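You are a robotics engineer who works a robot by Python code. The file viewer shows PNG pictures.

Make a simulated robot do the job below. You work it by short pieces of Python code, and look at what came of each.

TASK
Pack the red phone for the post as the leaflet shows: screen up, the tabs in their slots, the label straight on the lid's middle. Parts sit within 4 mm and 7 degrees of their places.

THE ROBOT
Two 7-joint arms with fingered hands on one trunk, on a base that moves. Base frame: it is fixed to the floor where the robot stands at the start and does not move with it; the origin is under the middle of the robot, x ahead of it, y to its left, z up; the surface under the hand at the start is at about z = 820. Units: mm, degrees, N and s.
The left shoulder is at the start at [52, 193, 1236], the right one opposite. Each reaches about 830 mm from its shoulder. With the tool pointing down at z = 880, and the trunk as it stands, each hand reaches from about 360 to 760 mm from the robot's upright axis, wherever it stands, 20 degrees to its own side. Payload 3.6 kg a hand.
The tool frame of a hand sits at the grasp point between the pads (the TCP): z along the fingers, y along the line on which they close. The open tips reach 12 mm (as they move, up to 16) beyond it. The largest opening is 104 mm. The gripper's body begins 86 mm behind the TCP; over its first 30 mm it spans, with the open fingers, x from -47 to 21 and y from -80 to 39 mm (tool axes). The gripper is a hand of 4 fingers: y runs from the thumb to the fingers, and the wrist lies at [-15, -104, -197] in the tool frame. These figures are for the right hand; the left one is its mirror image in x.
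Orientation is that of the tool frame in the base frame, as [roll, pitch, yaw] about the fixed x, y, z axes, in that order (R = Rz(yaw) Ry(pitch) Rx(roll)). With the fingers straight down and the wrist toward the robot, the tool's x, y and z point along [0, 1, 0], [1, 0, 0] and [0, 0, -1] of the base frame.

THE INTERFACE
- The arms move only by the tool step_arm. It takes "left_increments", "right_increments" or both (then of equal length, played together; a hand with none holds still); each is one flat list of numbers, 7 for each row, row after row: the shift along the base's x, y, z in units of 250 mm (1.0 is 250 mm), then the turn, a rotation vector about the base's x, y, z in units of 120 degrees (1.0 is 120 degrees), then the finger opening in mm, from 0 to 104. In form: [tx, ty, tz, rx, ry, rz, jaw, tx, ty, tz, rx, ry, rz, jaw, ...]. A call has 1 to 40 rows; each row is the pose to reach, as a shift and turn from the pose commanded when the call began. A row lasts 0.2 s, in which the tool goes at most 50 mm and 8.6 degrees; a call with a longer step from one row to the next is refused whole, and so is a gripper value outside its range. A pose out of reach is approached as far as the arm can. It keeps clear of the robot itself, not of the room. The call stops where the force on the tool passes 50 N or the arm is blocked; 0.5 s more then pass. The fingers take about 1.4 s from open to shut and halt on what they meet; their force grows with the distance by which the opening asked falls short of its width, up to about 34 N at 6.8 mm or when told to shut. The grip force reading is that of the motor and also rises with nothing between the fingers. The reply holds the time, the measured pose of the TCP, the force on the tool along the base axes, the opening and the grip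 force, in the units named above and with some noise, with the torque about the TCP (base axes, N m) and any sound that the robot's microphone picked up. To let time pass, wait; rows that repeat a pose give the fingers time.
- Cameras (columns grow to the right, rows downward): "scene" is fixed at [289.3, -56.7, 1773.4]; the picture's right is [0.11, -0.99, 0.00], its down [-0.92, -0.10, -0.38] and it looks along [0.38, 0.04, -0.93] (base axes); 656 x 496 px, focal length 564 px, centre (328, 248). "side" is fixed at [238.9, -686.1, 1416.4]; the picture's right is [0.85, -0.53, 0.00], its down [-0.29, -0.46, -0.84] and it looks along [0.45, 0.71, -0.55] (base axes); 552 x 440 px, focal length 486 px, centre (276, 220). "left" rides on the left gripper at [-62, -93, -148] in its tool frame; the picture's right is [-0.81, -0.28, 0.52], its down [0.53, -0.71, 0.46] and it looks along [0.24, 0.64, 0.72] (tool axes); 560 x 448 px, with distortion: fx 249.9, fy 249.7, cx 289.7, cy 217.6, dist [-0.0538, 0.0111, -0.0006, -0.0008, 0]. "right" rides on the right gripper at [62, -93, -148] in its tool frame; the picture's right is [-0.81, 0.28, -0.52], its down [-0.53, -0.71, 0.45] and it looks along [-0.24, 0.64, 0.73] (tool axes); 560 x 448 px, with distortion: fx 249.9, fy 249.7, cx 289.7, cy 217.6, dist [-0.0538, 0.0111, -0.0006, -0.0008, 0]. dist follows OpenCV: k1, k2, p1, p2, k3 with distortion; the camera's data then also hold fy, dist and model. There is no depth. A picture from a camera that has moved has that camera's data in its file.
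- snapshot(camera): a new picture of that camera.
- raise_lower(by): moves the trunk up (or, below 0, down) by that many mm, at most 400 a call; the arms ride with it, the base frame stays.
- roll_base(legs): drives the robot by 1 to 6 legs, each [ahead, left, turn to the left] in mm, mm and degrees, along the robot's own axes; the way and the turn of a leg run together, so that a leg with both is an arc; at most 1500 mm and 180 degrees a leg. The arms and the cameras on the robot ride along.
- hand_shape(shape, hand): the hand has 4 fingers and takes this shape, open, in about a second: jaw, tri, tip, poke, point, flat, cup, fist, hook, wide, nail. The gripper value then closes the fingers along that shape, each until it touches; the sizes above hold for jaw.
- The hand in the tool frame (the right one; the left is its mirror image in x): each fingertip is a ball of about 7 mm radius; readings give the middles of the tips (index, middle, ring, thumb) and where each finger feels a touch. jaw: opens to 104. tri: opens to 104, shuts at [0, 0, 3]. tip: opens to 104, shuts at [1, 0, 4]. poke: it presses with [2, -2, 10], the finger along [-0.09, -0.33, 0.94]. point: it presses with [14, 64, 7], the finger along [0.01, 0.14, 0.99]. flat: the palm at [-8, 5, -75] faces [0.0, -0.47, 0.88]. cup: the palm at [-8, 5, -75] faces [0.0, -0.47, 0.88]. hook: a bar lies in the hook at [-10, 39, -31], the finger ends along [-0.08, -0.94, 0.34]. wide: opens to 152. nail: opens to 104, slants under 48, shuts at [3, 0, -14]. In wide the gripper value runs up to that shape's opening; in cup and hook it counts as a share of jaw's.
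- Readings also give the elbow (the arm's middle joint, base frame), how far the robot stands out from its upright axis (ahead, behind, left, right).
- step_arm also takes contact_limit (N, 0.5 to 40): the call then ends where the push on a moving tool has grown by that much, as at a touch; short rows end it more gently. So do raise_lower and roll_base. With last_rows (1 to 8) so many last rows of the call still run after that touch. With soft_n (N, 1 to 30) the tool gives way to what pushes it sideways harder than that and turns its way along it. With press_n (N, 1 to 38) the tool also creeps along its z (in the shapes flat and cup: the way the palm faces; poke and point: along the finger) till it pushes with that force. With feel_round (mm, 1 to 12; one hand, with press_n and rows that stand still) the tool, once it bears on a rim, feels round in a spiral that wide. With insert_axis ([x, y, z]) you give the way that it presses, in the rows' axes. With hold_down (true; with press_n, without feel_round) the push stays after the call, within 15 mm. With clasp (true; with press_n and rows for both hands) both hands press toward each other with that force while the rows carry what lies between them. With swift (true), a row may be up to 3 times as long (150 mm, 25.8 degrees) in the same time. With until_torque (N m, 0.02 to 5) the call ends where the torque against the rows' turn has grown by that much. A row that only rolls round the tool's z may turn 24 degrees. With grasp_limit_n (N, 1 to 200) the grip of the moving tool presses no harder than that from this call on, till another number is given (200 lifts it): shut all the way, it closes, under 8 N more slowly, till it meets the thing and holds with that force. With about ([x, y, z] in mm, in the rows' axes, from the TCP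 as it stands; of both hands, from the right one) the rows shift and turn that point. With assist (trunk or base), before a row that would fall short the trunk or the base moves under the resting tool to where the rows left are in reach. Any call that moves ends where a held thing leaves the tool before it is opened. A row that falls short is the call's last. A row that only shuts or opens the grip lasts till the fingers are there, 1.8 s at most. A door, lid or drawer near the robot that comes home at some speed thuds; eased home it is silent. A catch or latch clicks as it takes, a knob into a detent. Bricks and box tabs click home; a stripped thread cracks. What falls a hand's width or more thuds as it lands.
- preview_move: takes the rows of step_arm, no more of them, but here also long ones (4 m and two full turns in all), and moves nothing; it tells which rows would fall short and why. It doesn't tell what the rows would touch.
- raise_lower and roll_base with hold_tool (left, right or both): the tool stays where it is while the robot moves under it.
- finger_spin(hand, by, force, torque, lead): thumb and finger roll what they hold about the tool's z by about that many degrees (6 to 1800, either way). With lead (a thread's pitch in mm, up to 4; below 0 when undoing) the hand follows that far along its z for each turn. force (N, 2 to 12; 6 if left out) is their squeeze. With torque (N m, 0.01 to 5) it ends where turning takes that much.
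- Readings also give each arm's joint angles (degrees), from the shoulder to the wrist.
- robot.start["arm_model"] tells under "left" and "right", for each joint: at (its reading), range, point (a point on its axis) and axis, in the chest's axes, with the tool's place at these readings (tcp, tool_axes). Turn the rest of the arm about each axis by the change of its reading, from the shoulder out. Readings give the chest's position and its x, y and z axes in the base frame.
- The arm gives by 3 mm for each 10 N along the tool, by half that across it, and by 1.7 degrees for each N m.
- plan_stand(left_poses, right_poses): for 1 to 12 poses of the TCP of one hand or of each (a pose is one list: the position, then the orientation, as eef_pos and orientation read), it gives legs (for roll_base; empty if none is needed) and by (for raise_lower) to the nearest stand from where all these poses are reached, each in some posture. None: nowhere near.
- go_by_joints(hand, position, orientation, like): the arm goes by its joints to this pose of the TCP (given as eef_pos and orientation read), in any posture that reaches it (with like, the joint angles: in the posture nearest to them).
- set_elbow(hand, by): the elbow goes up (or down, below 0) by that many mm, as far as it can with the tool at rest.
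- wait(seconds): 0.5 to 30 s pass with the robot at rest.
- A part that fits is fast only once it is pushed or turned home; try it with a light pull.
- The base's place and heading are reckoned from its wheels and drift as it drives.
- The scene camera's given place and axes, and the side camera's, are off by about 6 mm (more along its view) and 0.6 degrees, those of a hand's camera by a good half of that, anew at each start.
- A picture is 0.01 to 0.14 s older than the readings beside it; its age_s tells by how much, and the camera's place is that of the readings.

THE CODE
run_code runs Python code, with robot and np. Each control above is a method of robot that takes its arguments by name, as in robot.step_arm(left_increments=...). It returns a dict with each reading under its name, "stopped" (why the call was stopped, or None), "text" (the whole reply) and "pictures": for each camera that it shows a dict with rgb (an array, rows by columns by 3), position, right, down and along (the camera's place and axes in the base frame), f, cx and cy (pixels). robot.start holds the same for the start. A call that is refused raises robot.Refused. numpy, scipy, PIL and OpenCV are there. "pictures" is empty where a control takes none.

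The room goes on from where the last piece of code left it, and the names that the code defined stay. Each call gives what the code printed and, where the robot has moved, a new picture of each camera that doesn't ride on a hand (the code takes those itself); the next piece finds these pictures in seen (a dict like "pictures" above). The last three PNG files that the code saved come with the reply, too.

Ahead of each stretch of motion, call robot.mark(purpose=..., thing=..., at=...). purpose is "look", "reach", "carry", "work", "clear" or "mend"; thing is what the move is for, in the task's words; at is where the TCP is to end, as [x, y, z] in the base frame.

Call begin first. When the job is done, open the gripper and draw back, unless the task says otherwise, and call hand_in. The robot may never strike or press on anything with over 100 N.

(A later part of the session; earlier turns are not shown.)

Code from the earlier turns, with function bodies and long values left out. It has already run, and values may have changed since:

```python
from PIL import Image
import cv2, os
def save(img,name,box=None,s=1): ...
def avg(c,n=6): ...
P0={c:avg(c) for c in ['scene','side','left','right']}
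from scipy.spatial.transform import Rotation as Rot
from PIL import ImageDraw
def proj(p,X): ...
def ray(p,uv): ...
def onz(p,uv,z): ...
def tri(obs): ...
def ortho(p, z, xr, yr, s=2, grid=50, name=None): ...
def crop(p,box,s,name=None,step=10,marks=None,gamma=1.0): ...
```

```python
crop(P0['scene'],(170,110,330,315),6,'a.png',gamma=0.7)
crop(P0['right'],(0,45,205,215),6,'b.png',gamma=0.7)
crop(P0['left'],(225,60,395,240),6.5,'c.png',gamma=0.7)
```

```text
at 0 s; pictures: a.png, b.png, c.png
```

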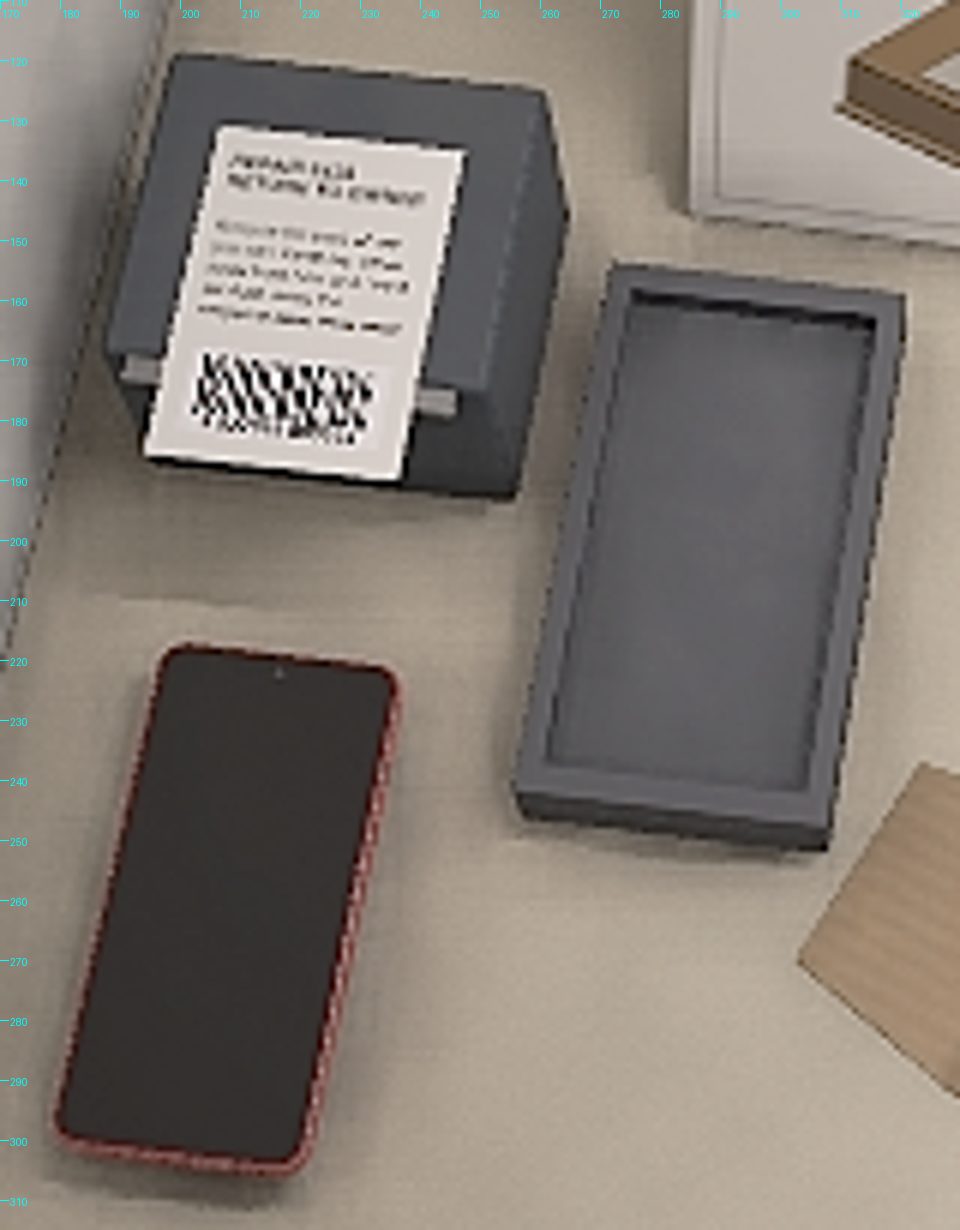

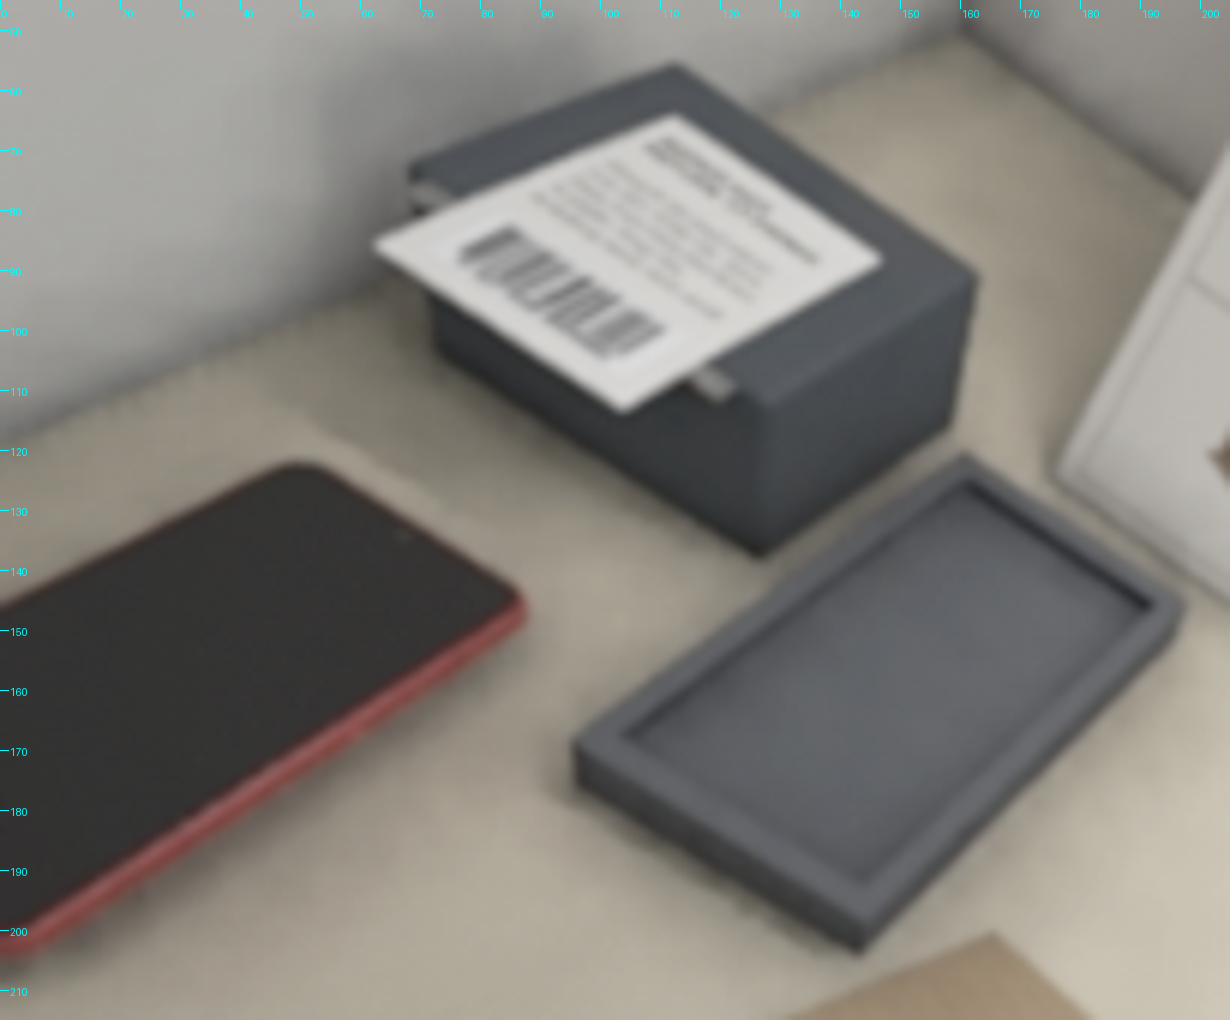

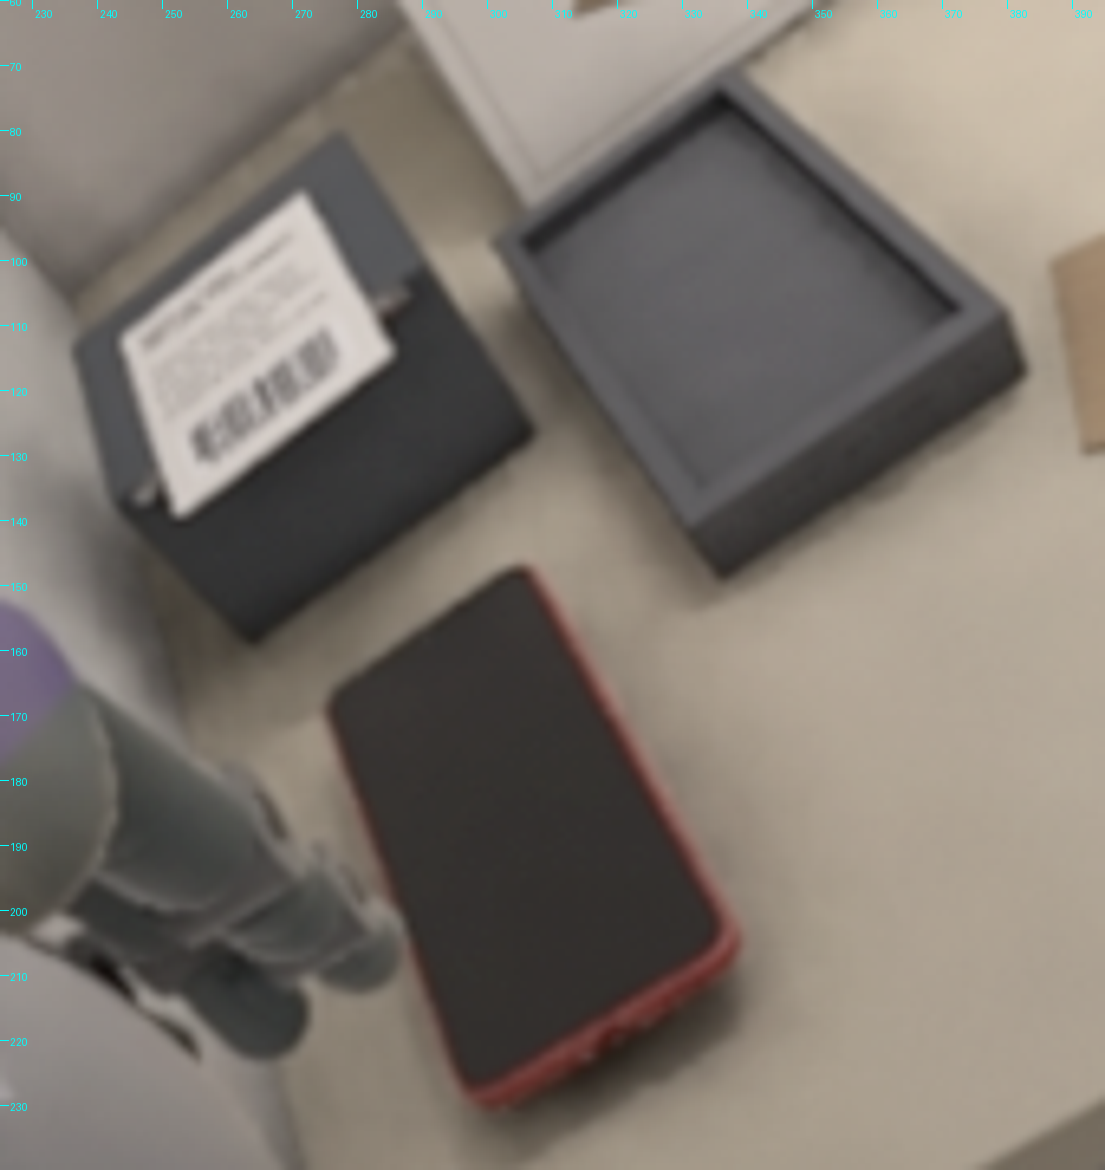

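```python
crop(P0['side'],(180,140,355,255),7,'a.png',gamma=0.7)
crop(P0['scene'],(295,175,515,375),5.5,'b.png')
crop(P0['scene'],(0,280,220,470),5.5,'c.png')
```

```text
at 0 s; pictures: a.png, b.png, c.png
```

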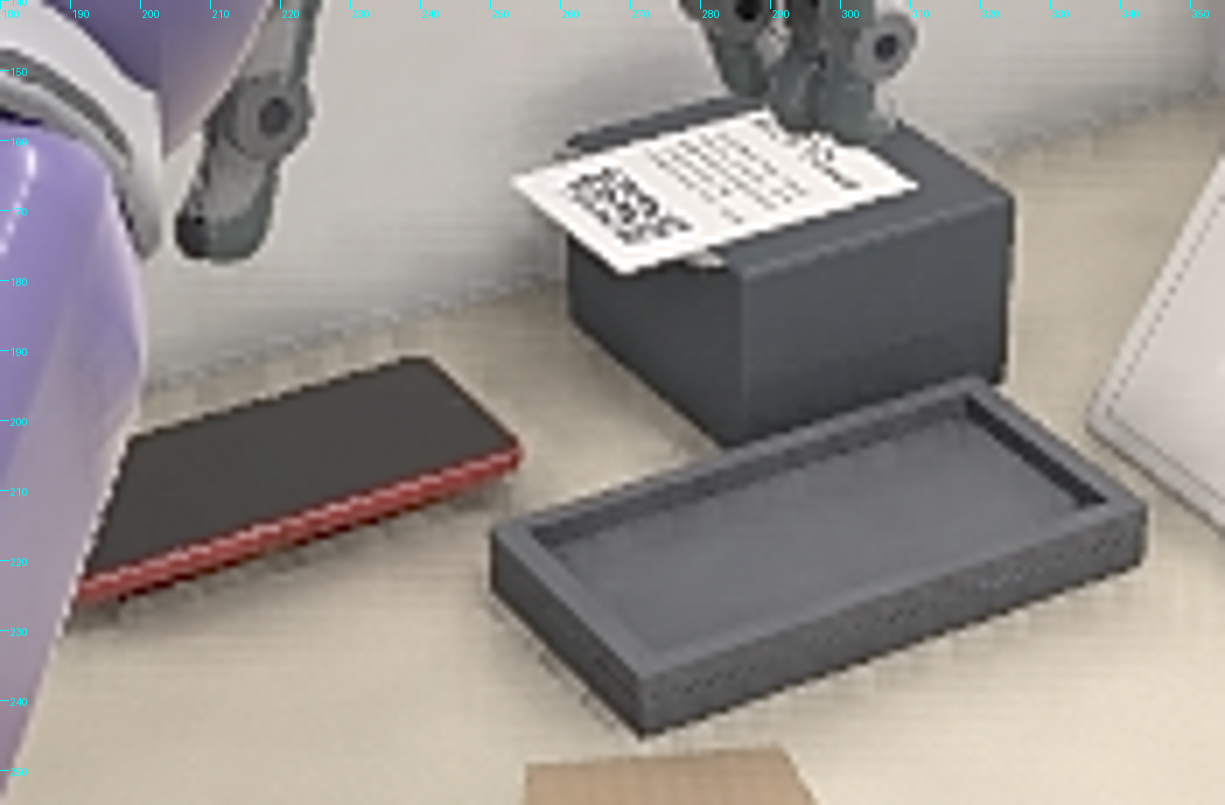

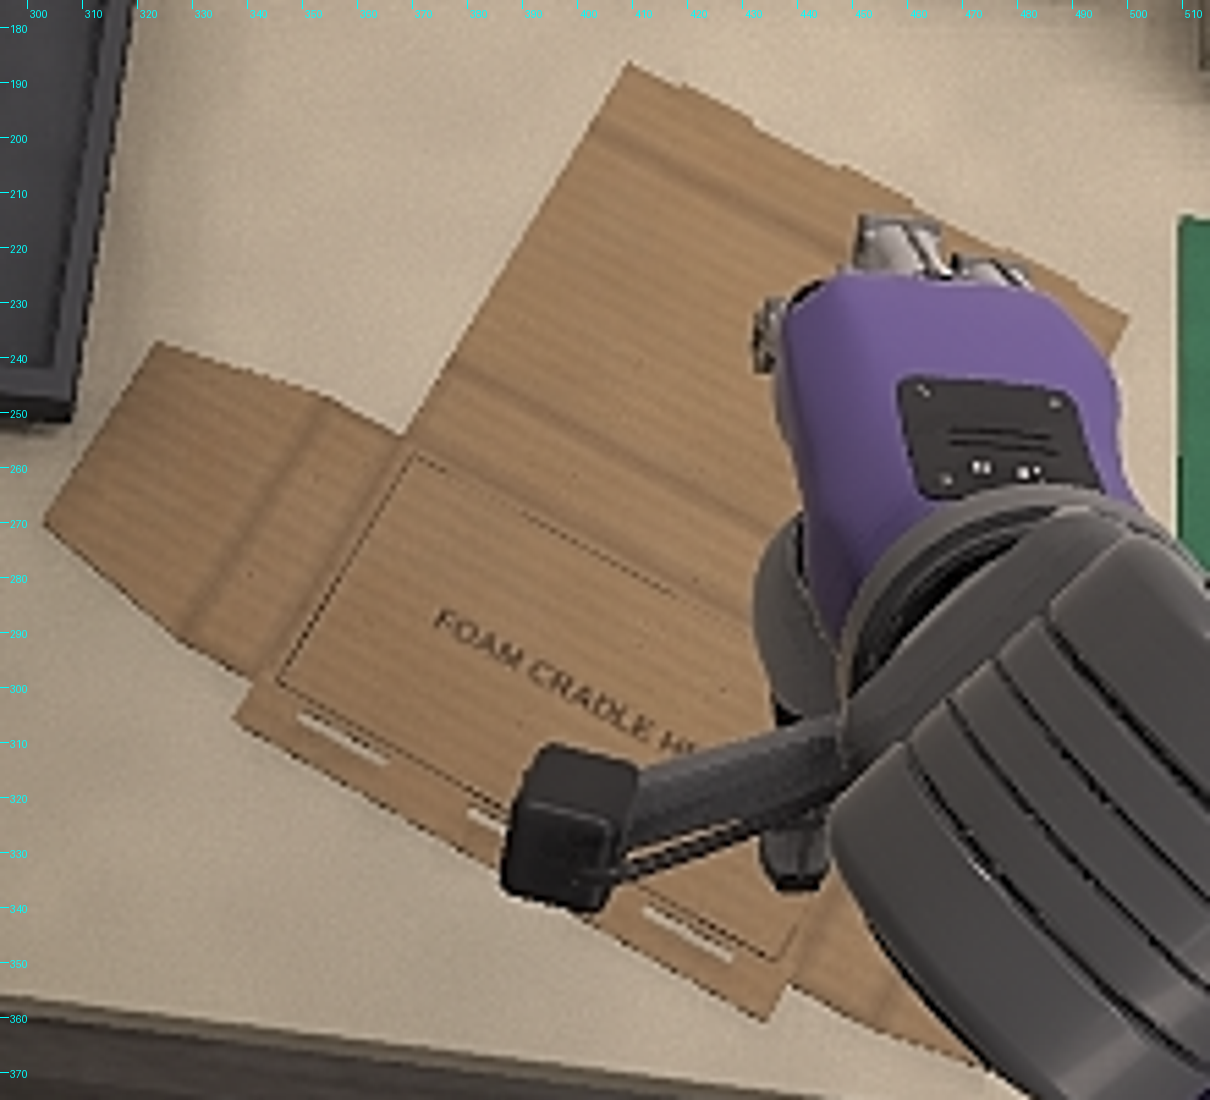

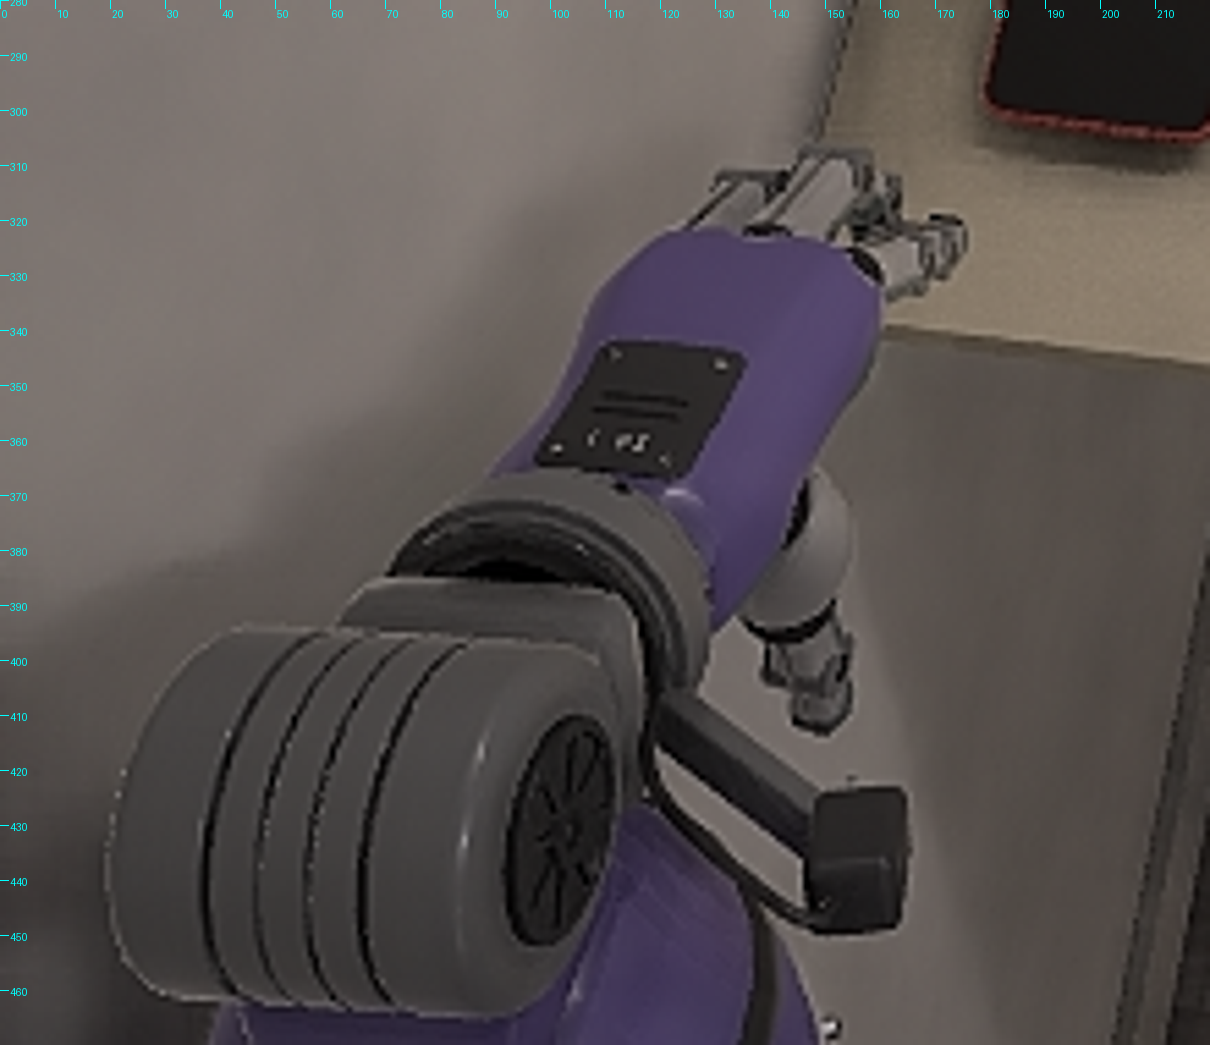

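```python
from scipy.optimize import least_squares
def U(box,s): return lambda x,y:(box[0]+x/s,box[1]+y/s)
sd1=U((240,235),6); rt1=U((120,190),6); lf1=U((370,0),6); sc1=U((295,175),5.5)
sc2=U((170,110),6); rt2=U((0,45),6); lf2=U((225,60),6.5); sd2=U((180,140),7)
obs={
 'b_flapL_f':dict(side=sd1(92,86),right=rt1(46,157),left=lf1(130,776),scene=sc1(43,522)),
 'b_flapL_b':dict(side=sd1(310,68),right=rt1(272,59),left=lf1(97,601),scene=sc1(157,340)),
 'b_inLb':dict(side=sd1(389,229),right=rt1(467,253),left=lf1(416,449),scene=sc1(403,436)),
 'b_inLf':dict(side=sd1(80,254),right=rt1(179,413),left=lf1(513,685),scene=sc1(253,681)),
 'b_lipL':dict(side=sd1(36,258),right=rt1(131,443),left=lf1(527,727),scene=sc1(232,718)),
 'b_lipR':dict(side=sd1(91,727),right=rt1(550,990),scene=sc1(765,1022)),
 'b_inRf':dict(side=sd1(148,724),right=rt1(591,954),scene=sc1(790,984)),
 'b_flapR_f':dict(side=sd1(238,1003),right=rt1(816,1161)),
 'b_flapR_b':dict(side=sd1(546,969),right=rt1(975,957)),
 'b_inRb':dict(side=sd1(519,685),right=rt1(828,712)),
 'b_lidL':dict(side=sd1(884,185),right=rt1(804,62),left=lf1(309,164),scene=sc1(629,61)),
 'b_lidR':dict(side=sd1(1110,623),right=rt1(1104,436),scene=sc1(1130,317)),
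 'b_prLf':dict(side=sd1(96,266),right=rt1(207,426),left=lf1(539,664),scene=sc1(277,681)),
 'b_prRf':dict(side=sd1(161,702),right=rt1(588,920),scene=sc1(776,961)),
 'b_prLb':dict(side=sd1(383,243),right=rt1(466,278),left=lf1(455,446),scene=sc1(412,452)),
 'b_prRb':dict(side=sd1(499,664),right=rt1(803,710)),
 'lab_nl':dict(scene=sc2(144,455),right=rt2(369,244),left=lf2(176,521),side=sd2(509,180)),
 'lab_nr':dict(scene=sc2(401,481),right=rt2(623,415),left=lf2(397,352),side=sd2(623,275)),
 'lab_fl':dict(scene=sc2(217,126),right=rt2(675,112),left=lf2(119,338)),
 'lab_fr':dict(scene=sc2(466,151),right=rt2(885,259),left=lf2(303,188),side=sd2(921,185)),
 'foam_t_nl':dict(scene=sc2(511,787),right=rt2(570,745),left=lf2(692,528),side=sd2(490,528)),
 'foam_t_nr':dict(scene=sc2(832,820),right=rt2(862,922),left=lf2(1005,306),side=sd2(644,680)),
 'foam_t_fl':dict(scene=sc2(611,260),right=rt2(965,450),left=lf2(490,240),side=sd2(972,373)),
 'foam_t_fr':dict(scene=sc2(906,294),right=rt2(1189,603),left=lf2(730,66),side=sd2(1147,505)),
 'foam_b_nr':dict(scene=sc2(828,853),right=rt2(860,958),left=lf2(1029,374),side=sd2(644,740)),
 'foam_b_nl':dict(scene=sc2(521,820),left=lf2(722,582),side=sd2(492,587)),
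 'pock_fl':dict(scene=sc2(631,287),right=rt2(965,476),left=lf2(518,243),side=sd2(966,393)),
 'pock_fr':dict(scene=sc2(877,316),right=rt2(1156,604),left=lf2(722,88),side=sd2(1108,500)),
 'pock_nl':dict(scene=sc2(546,765),right=rt2(620,738),side=sd2(527,532)),
 'pock_nr':dict(scene=sc2(806,792),left=lf2(963,308),side=sd2(648,652)),
 'prn_b_nr':dict(scene=sc2(516,501),right=rt2(762,562),left=lf2(538,433)),
 'prn_t_fl':dict(scene=sc2(174,53),right=rt2(676,60),left=lf2(70,349)),
 'ph_cam':dict(scene=sc2(280,674),right=rt2(402,535)),
}
cams=['scene','side','left','right']
def adj(p,c):
    q=dict(p); R=Rot.from_rotvec(np.radians(c[3:6])).as_matrix()
    B=np.stack([p['right'],p['down'],p['along']],1)
    q['position']=p['position']+B@c[:3]
    B2=B@R
    q['right'],q['down'],q['along']=B2[:,0],B2[:,1],B2[:,2]
    return q
names=list(obs)
X0=np.array([tri([(P0[c],uv) for c,uv in obs[n].items()])[0] for n in names])
sig={'scene':[3,3,6,.35,.35,.35],'side':[3,3,6,.35,.35,.35],'left':[2,2,3,.2,.2,.2],'right':[2,2,3,.2,.2,.2]}
def res(v):
    C={c:adj(P0[c],v[6*i:6*i+6]) for i,c in enumerate(cams)}
    X=v[24:].reshape(-1,3); r=[]
    for n,x in zip(names,X):
        for c,uv in obs[n].items(): r+=list((proj(C[c],x)-uv)/0.35)
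    for i,c in enumerate(cams): r+=list(v[6*i:6*i+6]/np.array(sig[c]))
    zb=np.array([x[2] for n,x in zip(names,X) if n.startswith('b_')])
    r+=list((zb-zb.mean())/0.7)
    return np.array(r)
s=least_squares(res,np.r_[np.zeros(24),X0.ravel()],loss='soft_l1')
CAL={c:s.x[6*i:6*i+6] for i,c in enumerate(cams)}
for c in cams: print(c,CAL[c].round(2))
PT={n:x for n,x in zip(names,s.x[24:].reshape(-1,3))}
for n in names: print(n,PT[n].round(1),[list(np.round(proj(adj(P0[c],CAL[c]),PT[n])-uv,1)) for c,uv in obs[n].items()].__repr__().replace('np.float64',''))
```

```text
scene [ 1.29 -0.8  -4.33  0.02  0.27  0.2 ]
side [ 1.35 -2.28  7.68 -0.08 -0.07  0.02]
left [ 1.07  0.98  0.68  0.09 -0.11 -0.05]
right [-0.23  0.08 -1.27 -0.03 -0.12  0.35]
b_flapL_f [632.6  20.3 819.4] [[(0.2), (-0.0)], [(-0.1), (0.3)], [(0.1), (-0.1)], [(-0.3), (-0.1)]]
b_flapL_b [701.  -10.3 819.4] [[(-0.0), (-0.0)], [(0.3), (0.1)], [(-0.0), (0.0)], [(-0.2), (0.0)]]
b_inLb [675.3 -95.4 819. ] [[(0.2), (-0.2)], [(-0.3), (0.0)], [(0.6), (-0.0)], [(-0.2), (-0.2)]]
b_inLf [585.  -54.2 819.5] [[(0.1), (-0.2)], [(0.1), (0.3)], [(-0.2), (0.1)], [(0.1), (0.1)]]
b_lipL [572.  -48.3 819.1] [[(-0.0), (-0.1)], [(0.1), (-0.1)], [(0.1), (-0.0)], [(-0.1), (0.1)]]
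b_lipR [ 492.1 -221.8  819.3] [[(0.1), (-0.1)], [(-0.2), (0.0)], [(0.2), (-0.0)]]
b_inRf [ 504.7 -228.9  819.3] [[(-0.2), (0.1)], [(0.1), (-0.1)], [(0.0), (-0.0)]]
b_flapR_f [ 479.5 -313.2  819.6] [[(0.0), (0.1)], [(-0.1), (-0.0)]]
b_flapR_b [ 547.5 -344.2  819.4] [[(0.2), (-0.1)], [(-0.2), (0.2)]]
b_inRb [ 595.8 -269.5  819.2] [[(0.2), (-0.2)], [(-0.1), (0.3)]]
b_lidL [ 823.6 -163.7  819.5] [[(0.1), (0.0)], [(0.1), (0.1)], [(-0.1), (0.0)], [(-0.1), (0.0)]]
b_lidR [ 743.9 -337.4  819.3] [[(-0.1), (0.1)], [(-0.1), (0.1)], [(0.2), (-0.3)]]
b_prLf [586.  -62.  819.4] [[(-0.0), (-0.1)], [(-0.0), (-0.1)], [(0.0), (0.1)], [(0.2), (0.0)]]
b_prRf [ 511.8 -224.2  819.2] [[(-0.0), (-0.0)], [(0.0), (0.2)], [(-0.0), (-0.2)]]
b_prLb [ 668.3 -100.2  819.1] [[(-0.4), (-0.0)], [(0.3), (-0.3)], [(-0.4), (-0.0)], [(0.5), (0.7)]]
b_prRb [ 594.2 -261.3  819.4] [[(-0.3), (0.2)], [(0.2), (-0.5)]]
lab_nl [744.8 225.8 891.6] [[(-0.3), (-0.2)], [(0.0), (0.0)], [(0.3), (-0.2)], [(-0.3), (0.1)]]
lab_nr [743.1 147.8 891.7] [[(0.1), (0.3)], [(0.3), (-0.4)], [(-0.0), (0.1)], [(-0.1), (0.0)]]
lab_fl [859.3 223.4 894.2] [[(0.3), (-0.3)], [(-0.6), (0.1)], [(-0.0), (-0.0)]]
lab_fr [858.6 145.8 894. ] [[(0.3), (-0.4)], [(-0.1), (0.0)], [(0.1), (0.1)], [(-0.3), (-0.1)]]
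foam_t_nl [670.3 109.1 840.1] [[(0.6), (0.3)], [(-0.0), (-0.6)], [(-0.2), (0.0)], [(-0.1), (0.3)]]
foam_t_nr [669.   14.4 840.5] [[(-0.9), (0.4)], [(1.0), (-0.2)], [(0.4), (0.2)], [(0.1), (-0.3)]]
foam_t_fl [854.6 105.  842. ] [[(0.2), (0.3)], [(-0.1), (-0.1)], [(-0.2), (0.0)], [(0.3), (-0.0)]]
foam_t_fr [853.4  10.5 840.2] [[(-0.2), (0.1)], [(-0.1), (0.2)], [(-0.2), (-0.3)], [(0.2), (0.1)]]
foam_b_nr [668.5  14.6 818.1] [[(-0.0), (-0.2)], [(-0.0), (0.0)], [(0.1), (0.1)], [(-0.1), (-0.0)]]
foam_b_nl [669.7 109.2 818.7] [[(0.1), (-0.3)], [(0.0), (0.1)], [(-0.3), (0.0)]]
pock_fl [846.6  98.2 839.6] [[(-0.1), (0.4)], [(0.3), (-0.1)], [(-0.3), (-0.1)], [(0.0), (0.2)]]
pock_fr [843.6  18.4 841. ] [[(-0.0), (0.2)], [(0.1), (-0.0)], [(-0.4), (-0.1)], [(0.0), (0.2)]]
pock_nl [678.9 100.5 841. ] [[(0.0), (-0.1)], [(-0.1), (0.1)], [(0.0), (-0.0)]]
pock_nr [676.7  22.2 842.4] [[(-0.4), (0.3)], [(0.1), (-0.1)], [(0.8), (-0.1)]]
prn_b_nr [777.4 127.1 820.1] [[(-0.0), (-0.2)], [(-0.1), (0.0)], [(0.1), (-0.0)]]
prn_t_fl [886.4 243.3 890.5] [[(0.0), (-0.1)], [(-0.2), (0.1)], [(0.1), (-0.1)]]
ph_cam [701.6 186.3 838.2] [[(0.0), (-0.0)], [(-0.0), (0.0)]]
at 0 s; pictures: none, as the robot has not moved
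```

```python
def cal(p,c): return adj(p,CAL[c])
C0={c:cal(P0[c],c) for c in cams}
def rect(p,O,ang,z,vr,ur,s=3,grid=10,name=None,gamma=1.0,lines=None):
    # up = v (direction ang), left = u
    a=np.radians(ang); ev=np.array([np.cos(a),np.sin(a),0]); eu=np.array([-np.sin(a),np.cos(a),0])
    vs=np.arange(vr[1],vr[0],-1/s)-0.5/s; us=np.arange(ur[1],ur[0],-1/s)-0.5/s
    Uu,Vv=np.meshgrid(us,vs)
    X=np.array([O[0],O[1],z])+Vv[...,None]*ev+Uu[...,None]*eu
    uv=proj(p,X).astype(np.float32)
    im=cv2.remap(p['rgb'],uv[...,0]-0.5,uv[...,1]-0.5,cv2.INTER_CUBIC)
    if gamma!=1: im=(255*(im/255.)**gamma).astype(np.uint8)
    arr=im
    im=Image.fromarray(im); d=ImageDraw.Draw(im,'RGBA')
    if grid:
        for x in range(int(np.ceil(vr[0]/grid))*grid,int(vr[1])+1,grid):
            d.line([(0,(vr[1]-x)*s),(8,(vr[1]-x)*s)],fill=(0,255,255,255)); d.text((10,(vr[1]-x)*s-5),str(x),fill=(0,255,255))
        for y in range(int(np.ceil(ur[0]/grid))*grid,int(ur[1])+1,grid):
            d.line([((ur[1]-y)*s,0),((ur[1]-y)*s,8)],fill=(0,255,255,255)); d.text(((ur[1]-y)*s-6,10),str(y),fill=(0,255,255))
    if lines:
        for L in lines:
            d.line([((ur[1]-b)*s,(vr[1]-a_)*s) for a_,b in L],fill=(255,0,255,160))
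    if name: im.save(name)
    return arr
BO=np.array([590.1,-161.9]); BA=-24.7
a=rect(C0['side'],BO,BA,819.3,(-80,230),(-200,200),3,name='a.png')
b=rect(C0['right'],BO,BA,819.3,(-80,230),(-200,200),3)
from scipy.signal import find_peaks
from scipy.ndimage import gaussian_filter1d as g1
for im in (a,b):
    g=im.astype(float).mean(2)
    pr=g1(g[:,int((200-85)*3):int((200-60)*3)].mean(1),2); pk,_=find_peaks(-pr,prominence=3); print('v',(230-(pk+.5)/3).round(1))
    pr=g1(g[int((230-35)*3):int((230-15)*3)].mean(0),2); pk,_=find_peaks(-pr,prominence=2); print('u',(200-(pk+.5)/3).round(1))
    pr=g1(g[:,int((200-85)*3):int((200-80)*3)].mean(1),1); pk,_=find_peaks(-pr,prominence=3); print('v',(230-(pk+.5)/3).round(1))
    pr=g1(g[:,int((200-72)*3):int((200-52)*3)].mean(1),1); pk,_=find_peaks(pr,prominence=10); print('slot v',(230-(pk+.5)/3).round(1))
crop(P0['right'],(235,160,375,375),5.5,'b.png',gamma=0.6)
crop(P0['left'],(215,150,355,370),5.5,'c.png',gamma=0.6)
```

```text
v [211.2 202.8 194.8 184.5 173.2 165.5 157.8 149.8 142.2 135.2 126.8 111.5
 103.8  96.2  81.5  70.8  62.8  50.5  35.5  27.5  12.2   4.5  -3.2 -10.5
 -18.5 -26.2 -45.5 -56.8 -62.5 -68.2]
u [ 180.5  123.2  113.2   95.5   89.5   81.5  -83.5  -90.2  -96.2 -123.8
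 -177.5 -184.5]
v [211.5 202.8 195.2 184.5 173.5 166.2 157.8 150.5 142.2 134.8 119.8 111.8
 103.2  81.5  70.8  62.8  50.5  46.2  35.5  27.8  19.5  11.8   4.8  -3.2
 -10.5 -18.5 -26.5 -41.2 -45.5 -56.8 -63.2 -67.8]
slot v [198.8 176.8  74.8  39.2 -51.8]
v [184.2  81.8  50.8 -45.5 -62.2]
u [ 180.2  123.5   95.5  -96.5 -129.5 -164.8]
v [184.2  81.5  46.2 -45.2 -62.5]
slot v [171.8  74.5  39.5 -51.8]
at 0 s; pictures: a.png, b.png, c.png
```

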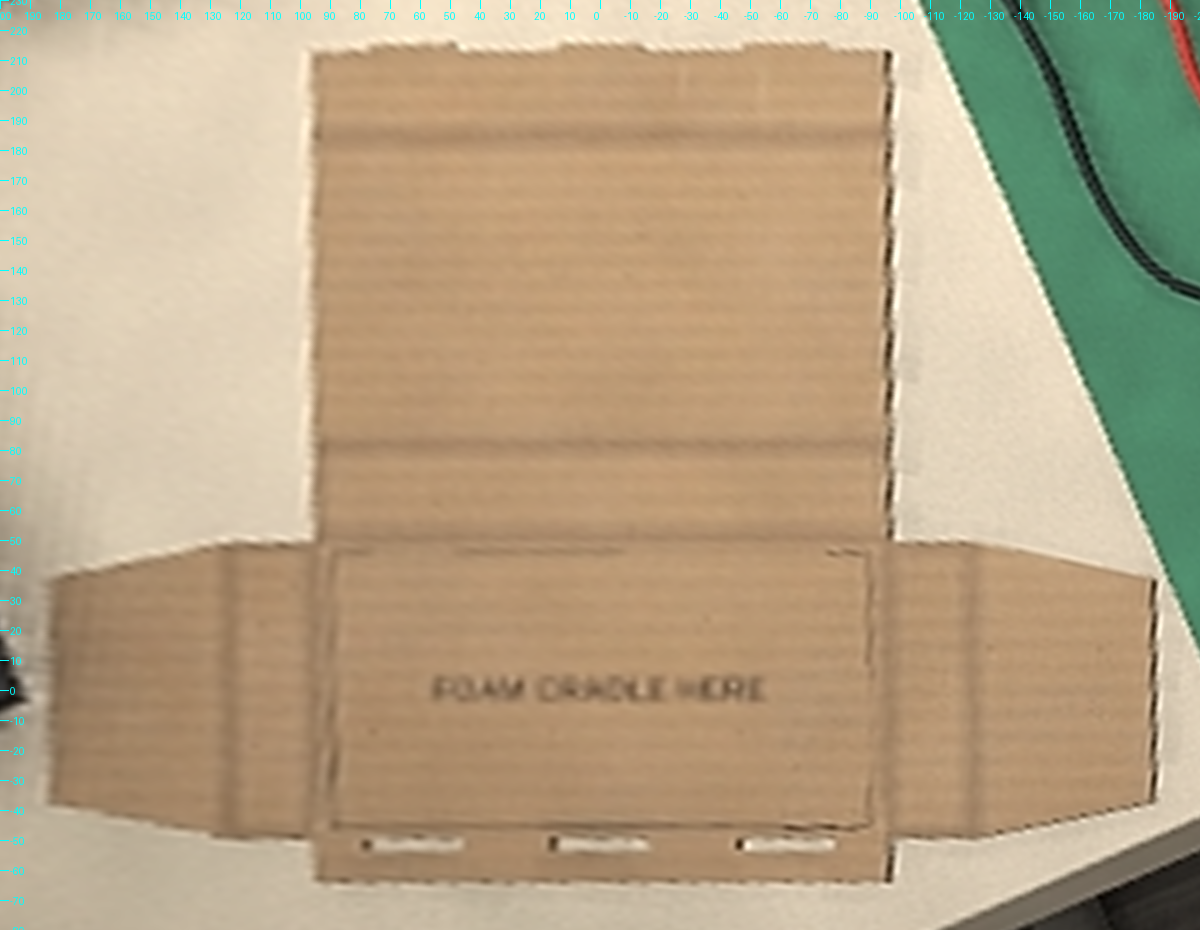

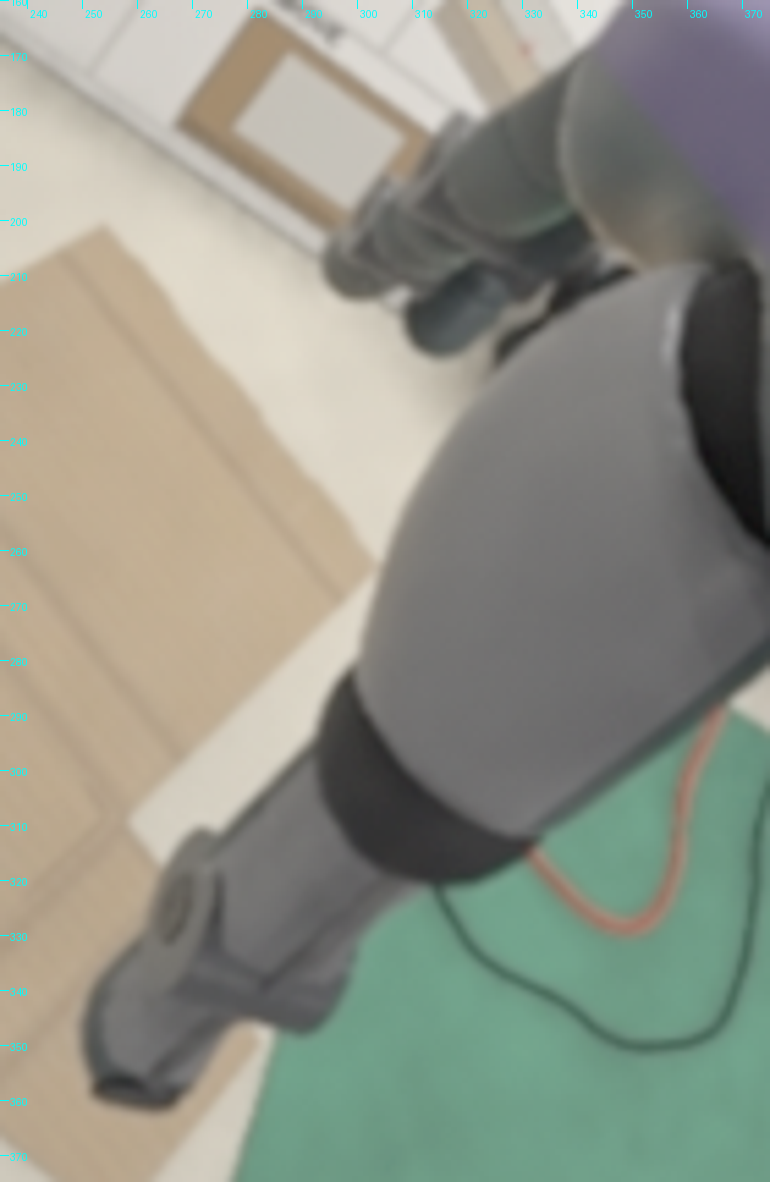

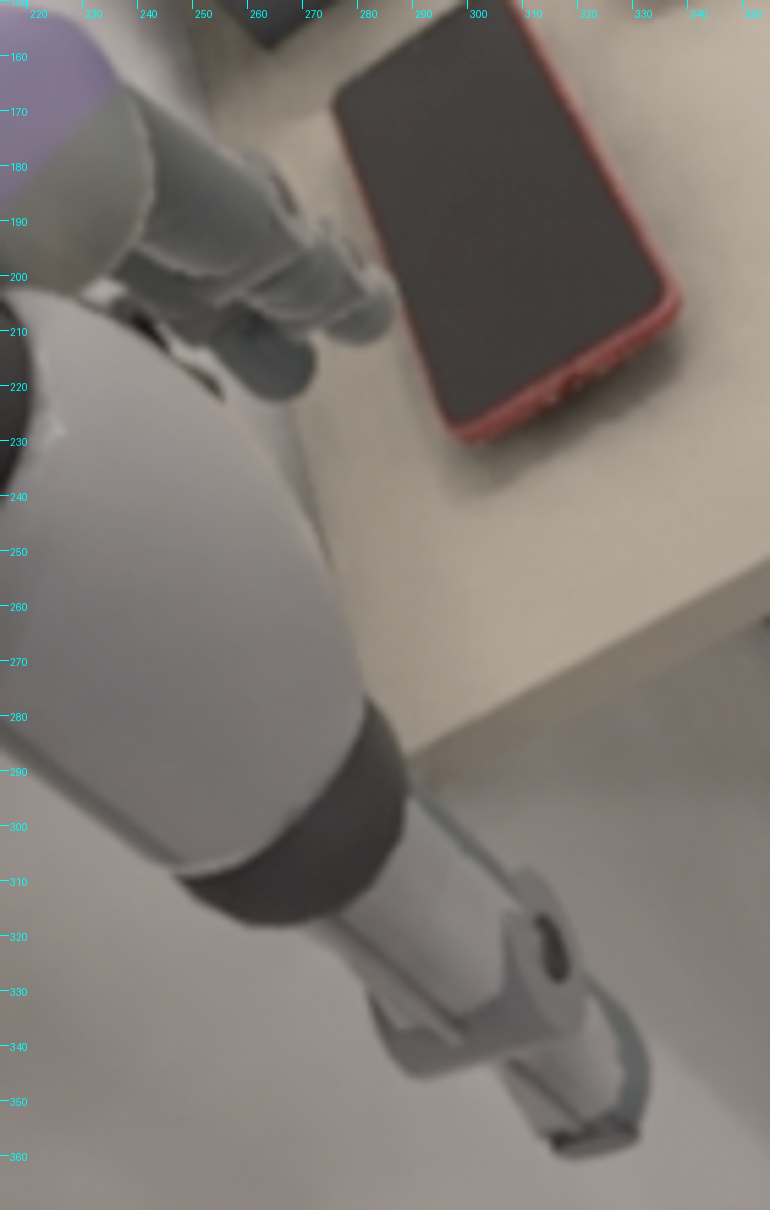

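```python
print('floor/wall',onz(C0['scene'],(222,352),0).round(),onz(C0['scene'],(200,490),0).round(),onz(C0['scene'],(234,355),0).round())
print('table left edge',onz(C0['scene'],(152,302),818).round(),onz(C0['scene'],(197,118),818).round())
print('table front',onz(C0['scene'],(165,339.5),818).round(),onz(C0['scene'],(440,374),818).round())
AM=robot.start['arm_model']
def fk_chest(side,q):
    m=AM[side]; R=np.eye(3); t=np.zeros(3); pts=[]; axs=[]
    for i in range(7):
        p=np.array(m['point'][i]); a=np.array(m['axis'][i]); a=a/np.linalg.norm(a)
        pts.append(R@p+t); axs.append(R@a)
        Ri=Rot.from_rotvec(a*np.radians(q[i]-m['at'][i])).as_matrix()
        t=R@(p-Ri@p)+t; R=R@Ri
    T=np.array(m['tool_axes']).T
    return R@np.array(m['tcp'])+t,R@T,np.array(pts),np.array(axs)
def fk(side,q,ch):
    p,R,pts,axs=fk_chest(side,q); cp,cR=ch
    return cR@p+cp,cR@R,pts@cR.T+cp,axs@cR.T
def chest(r): return np.array(r['chest position']),np.array(r['chest axes']).T
CH0=chest(robot.start)
for sd in ('left','right'):
    p,R,pts,_=fk(sd,robot.start[sd+'_joint angles'],CH0); print(sd,p.round(1),Rot.from_matrix(R).as_euler('xyz',degrees=True).round(1),pts.round())
def ik(side,p,R,ch,q0,it=150):
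    rg=np.array(AM[side]['range']); q=np.array(q0,float)
    for k in range(it):
        pp,RR,pts,axs=fk(side,q,ch)
        e=np.r_[(p-pp)/200,Rot.from_matrix(R@RR.T).as_rotvec()]
        if np.linalg.norm(e)<1e-3: break
        J=np.r_[np.cross(axs,pp-pts).T/200,axs.T]
        free=np.ones(7)
        for _ in range(2):
            Jf=J*free
            dq=Jf.T@np.linalg.solve(Jf@Jf.T+0.003*np.eye(6),e)
            free=free*~(((q<=rg[:,0]+1.01)&(dq<0))|((q>=rg[:,1]-1.01)&(dq>0)))
        dq=np.degrees(dq); dq*=min(1,10/np.abs(dq).max())
        q=np.clip(q+dq,rg[:,0]+1,rg[:,1]-1)
    return q,np.linalg.norm(e),pts
def RY(yaw,tx=0,ty=0):
    # tool down with given yaw (90: fingers ahead); then tilt about tool x and tool y
    return Rot.from_euler('xyz',[180,0,yaw],degrees=True).as_matrix()@Rot.from_euler('x',tx,degrees=True).as_matrix()@Rot.from_euler('y',ty,degrees=True).as_matrix()
def eul(R): return list(Rot.from_matrix(R).as_euler('xyz',degrees=True).round(2))
def pose(p,R): return [float(x) for x in list(p)+eul(R)]
print(RY(90,10).round(2))
sets={
 'R foam':dict(right_poses=[pose([762,60,832],RY(180)),pose([590,-162,832],RY(65.3))]),
 'L foam':dict(left_poses=[pose([762,60,832],RY(0)),pose([590,-162,832],RY(65.3))]),
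 'R all':dict(right_poses=[pose([762,60,832],RY(180)),pose([590,-162,832],RY(65.3)),pose([627,187,838],RY(180)),pose([523,-307,830],RY(155.3)),pose([762,-241,830],RY(65.3)),pose([530,-134,830],RY(65.3))],left_poses=[pose([657,-17,830],RY(-24.7))]),
}
for k,v in sets.items(): print(k,robot.plan_stand(**v)['text'])
```

```text
floor/wall [626. 308.   0.] [222. 302.   0.] [620. 269.   0.]
table left edge [546. 278. 818.] [937. 272. 818.]
table front [482. 241. 818.] [ 471. -232.  818.]
left [415.2 195.4 980.8] [-180.    -0.    89.9] [[  52.  124. 1236.]
 [  52.  192. 1236.]
 [  73.  193. 1145.]
 [ 149.  197.  938.]
 [ 218.  202. 1006.]
 [ 311.  210. 1178.]
 [ 344.  210. 1134.]]
right [ 524.3 -173.7 1132.4] [179.9   0.   90. ] [[  52. -125. 1236.]
 [  52. -193. 1236.]
 [ 115. -259. 1217.]
 [ 283. -399. 1185.]
 [ 344. -340. 1231.]
 [ 420. -189. 1329.]
 [ 453. -189. 1286.]]
[[ 0.    0.98 -0.17]
 [ 1.   -0.    0.  ]
 [ 0.   -0.17 -0.98]]
R foam legs: [[375.0, -75.0, 0.0]]
by: 0.0
L foam legs: [[300.0, 0.0, 0.0]]
by: 0.0
R all legs: [[300.0, -75.0, 0.0], [0.0, 0.0, 15.0]]
by: 0.0
at 0 s; pictures: scene, side
```

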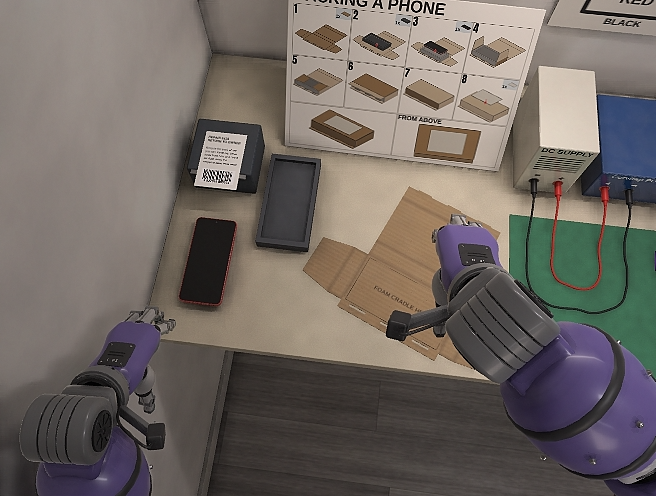

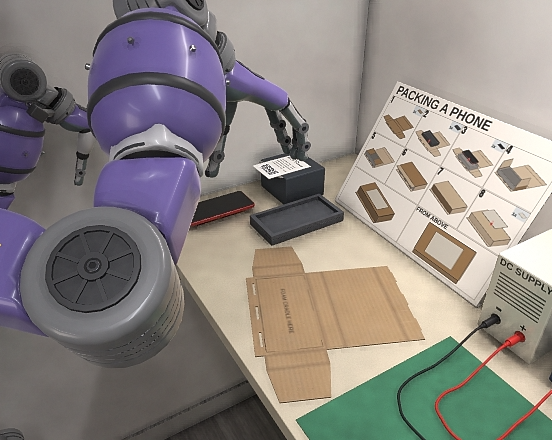

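```python
ZT=818.0
def bf(v,u,z,O=None,A=None):
    O=BO if O is None else O; a=np.radians(BA if A is None else A)
    return np.array([O[0]+v*np.cos(a)-u*np.sin(a),O[1]+v*np.sin(a)+u*np.cos(a),z])
def stand(dx,dy,h):
    Rz=Rot.from_euler('z',h+0.0,degrees=True).as_matrix()
    return Rz@(CH0[0]-[3.7,-1.9,0])+[dx,dy,0],Rz@CH0[1]
def Rpalm(psi,pitch):
    z=Rot.from_euler('yz',[pitch,psi],degrees=True).apply([1,0,0]); y=Rot.from_euler('yz',[pitch,psi],degrees=True).apply([0,0,-1])
    return np.stack([np.cross(y,z),y,z],1)
rng=np.random.default_rng(0)
def best(side,p,R,ch,n=6):
    rg=np.array(AM[side]['range']); out=[]
    seeds=[robot.start[side+'_joint angles'],robot.start['left_joint angles'],robot.start['right_joint angles']]+[rng.uniform(rg[:,0],rg[:,1])*0.6 for _ in range(n)]
    for q0 in seeds:
        q,e,pts=ik(side,np.array(p,float),R,ch,q0,80)
        out.append((e,q,pts))
        if e<2e-3: break
    return min(out,key=lambda o:o[0])
keys={
 'L foam pick':('left',[762,60,832],RY(0)),'L foam place':('left',bf(0,0,832),RY(65.3)),
 'R foam pick':('right',[762,60,832],RY(180)),'R place':('right',bf(0,0,832),RY(65.3)),
 'R phone':('right',[627,187,838],RY(180)),'L phone':('left',[627,187,838],RY(180)),
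 'R flap':('right',bf(0,-160,822),RY(155.3,10)),'L flap':('left',bf(0,160,822),RY(-24.7,10)),
 'R lid':('right',bf(190,0,822),RY(65.3,-10)),'R lid end':('right',bf(-90,0,850),RY(65.3)),
 'R label':('right',[755,175,892],Rpalm(20,10)),'L label':('left',[755,175,892],Rpalm(20,10)),
 'R label pl':('right',bf(0,-50,880),Rpalm(65.3,20)),
}
for st in [(150,-80,0),(180,-100,0),(200,-100,0),(200,-130,10),(230,-100,0)]:
    ch=stand(*st); print(st)
    for k,(sd,p,R) in keys.items():
        w=np.array(p)+R@np.array([-15 if sd=='right' else 15,-104,-197]); sh=ch[0]+ch[1]@np.array([20,192.6*(1 if sd=='left' else -1),0])
        print('   ',k,int(np.linalg.norm(w-sh)),end='')
    print()
ch=stand(200,-100,0)
for k,(sd,p,R) in keys.items():
    e,q,pts=best(sd,p,R,ch); print(k,round(e,3),q.round(),'elbow',pts[3].round(),'wrist',pts[5].round())
print(np.linalg.norm(np.array(AM['left']['point'][1])-AM['left']['point'][3]),np.linalg.norm(np.array(AM['left']['point'][5])-AM['left']['point'][3]))
```

```text
(150, -80, 0)
    L foam pick 616    L foam place 427    R foam pick 655    R place 383    R phone 602    L phone 460    R flap 384    L flap 545    R lid 500    R lid end 332    R label 593    L label 447    R label pl 357
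(180, -100, 0)
    L foam pick 590    L foam place 396    R foam pick 636    R place 369    R phone 592    L phone 433    R flap 355    L flap 515    R lid 478    R lid end 326    R label 588    L label 421    R label pl 329
(200, -100, 0)
    L foam pick 571    L foam place 383    R foam pick 619    R place 355    R phone 578    L phone 415    R flap 339    L flap 496    R lid 461    R lid end 315    R label 576    L label 403    R label pl 313
(200, -130, 10)
    L foam pick 607    L foam place 395    R foam pick 599    R place 343    R phone 570    L phone 446    R flap 311    L flap 526    R lid 439    R lid end 313    R label 572    L label 434    R label pl 286
(230, -100, 0)
    L foam pick 544    L foam place 363    R foam pick 593    R place 335    R phone 558    L phone 389    R flap 317    L flap 469    R lid 436    R lid end 301    R label 559    L label 378    R label pl 291
L foam pick 0.0 [ 67.  11.  -8.  48.  51. -93. -89.] elbow [ 488.  151. 1042.] wrist [ 777.  164. 1029.]
L foam place 0.0 [ 19. -10. -32. 112. -12. -78.   2.] elbow [261.  23. 931.] wrist [ 502. -105. 1029.]
R foam pick 0.063 [ 85. -22. -21.   8.  47. -60. -79.] elbow [ 510. -171. 1112.] wrist [ 760.  -50. 1032.]
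R place 0.0 [  74.   29.  -94.  119. -163.  103.  -67.] elbow [ 475. -419. 1062.] wrist [ 489. -132. 1029.]
R phone 0.001 [ 72. -22. -63.  44.  58. -58. -40.] elbow [ 472. -150. 1068.] wrist [ 642.   82. 1035.]
L phone 0.0 [  34.  -15.   11.  104.  -54. -100.   64.] elbow [344.  19. 947.] wrist [ 612.   83. 1035.]
R flap 0.0 [  13.   17.    7.  123.   43. -101.  -54.] elbow [ 236. -384.  937.] wrist [ 508. -376. 1034.]
L flap 0.0 [  52.   10.  -24.   80.   49. -105.  -85.] elbow [431. 137. 985.] wrist [ 699.   40. 1034.]
R lid 0.0 [  85.   32.  -98.   91. -163.   77.  -75.] elbow [ 498. -430. 1108.] wrist [ 632. -198.  998.]
R lid end 0.0 [  85.   17. -111.  128. -152.  114.  -42.] elbow [ 518. -358. 1090.] wrist [ 407.  -94. 1047.]
R label 0.036 [  80.  -22.  -90.   50. -161.   58.   69.] elbow [ 485. -147. 1090.] wrist [ 583.  119. 1029.]
L label 0.0 [  53.   46.  -53.  107.   11.  -76. -106.] elbow [ 386.  301. 1045.] wrist [ 595.  101. 1029.]
R label pl 0.0 [  23.   53.  -28.  129. -123.   65.  -21.] elbow [ 278. -531. 1037.] wrist [ 493. -337. 1046.]
313.35620306609536 289.42677830497996
at 0 s; pictures: none, as the robot has not moved
```

```python
def multi(ps,O,ang,z,vr,ur,s,name,gamma=0.7,lines=None,grid=10):
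    ims=[]
    for p in ps:
        rect(p,O,ang,z,vr,ur,s,name='t.tmp.png',gamma=gamma,lines=lines,grid=grid); ims.append(np.array(Image.open('t.tmp.png')))
    os.remove('t.tmp.png')
    Image.fromarray(np.concatenate(ims,1)).save(name)
def box(hv,hu,v0=0,u0=0): return [(v0+hv,u0+hu),(v0+hv,u0-hu),(v0-hv,u0-hu),(v0-hv,u0+hu),(v0+hv,u0+hu)]
multi([C0[c] for c in cams],(627,187),-0.5,838,(-95,95),(-50,50),4,'a.png',lines=[box(80,37.5)])
multi([C0[c] for c in cams],(761.8,59.8),-1.2,840.5,(-105,105),(-56,56),3.6,'b.png',lines=[box(92.3,47.3),box(83.5,39.3)],gamma=0.55)
# pocket depth from the side picture: far-left inner vertical edge
for zz in (826,828,830,832): print(zz,(proj(C0['side'],[845.5,97.5,zz])-[180,140])*7)
```

```text
826 [962.97304813 431.11367199]
828 [963.24692418 425.99425828]
830 [963.5213268  420.86500157]
832 [963.79625752 415.72587343]
at 0 s; pictures: a.png, b.png
```

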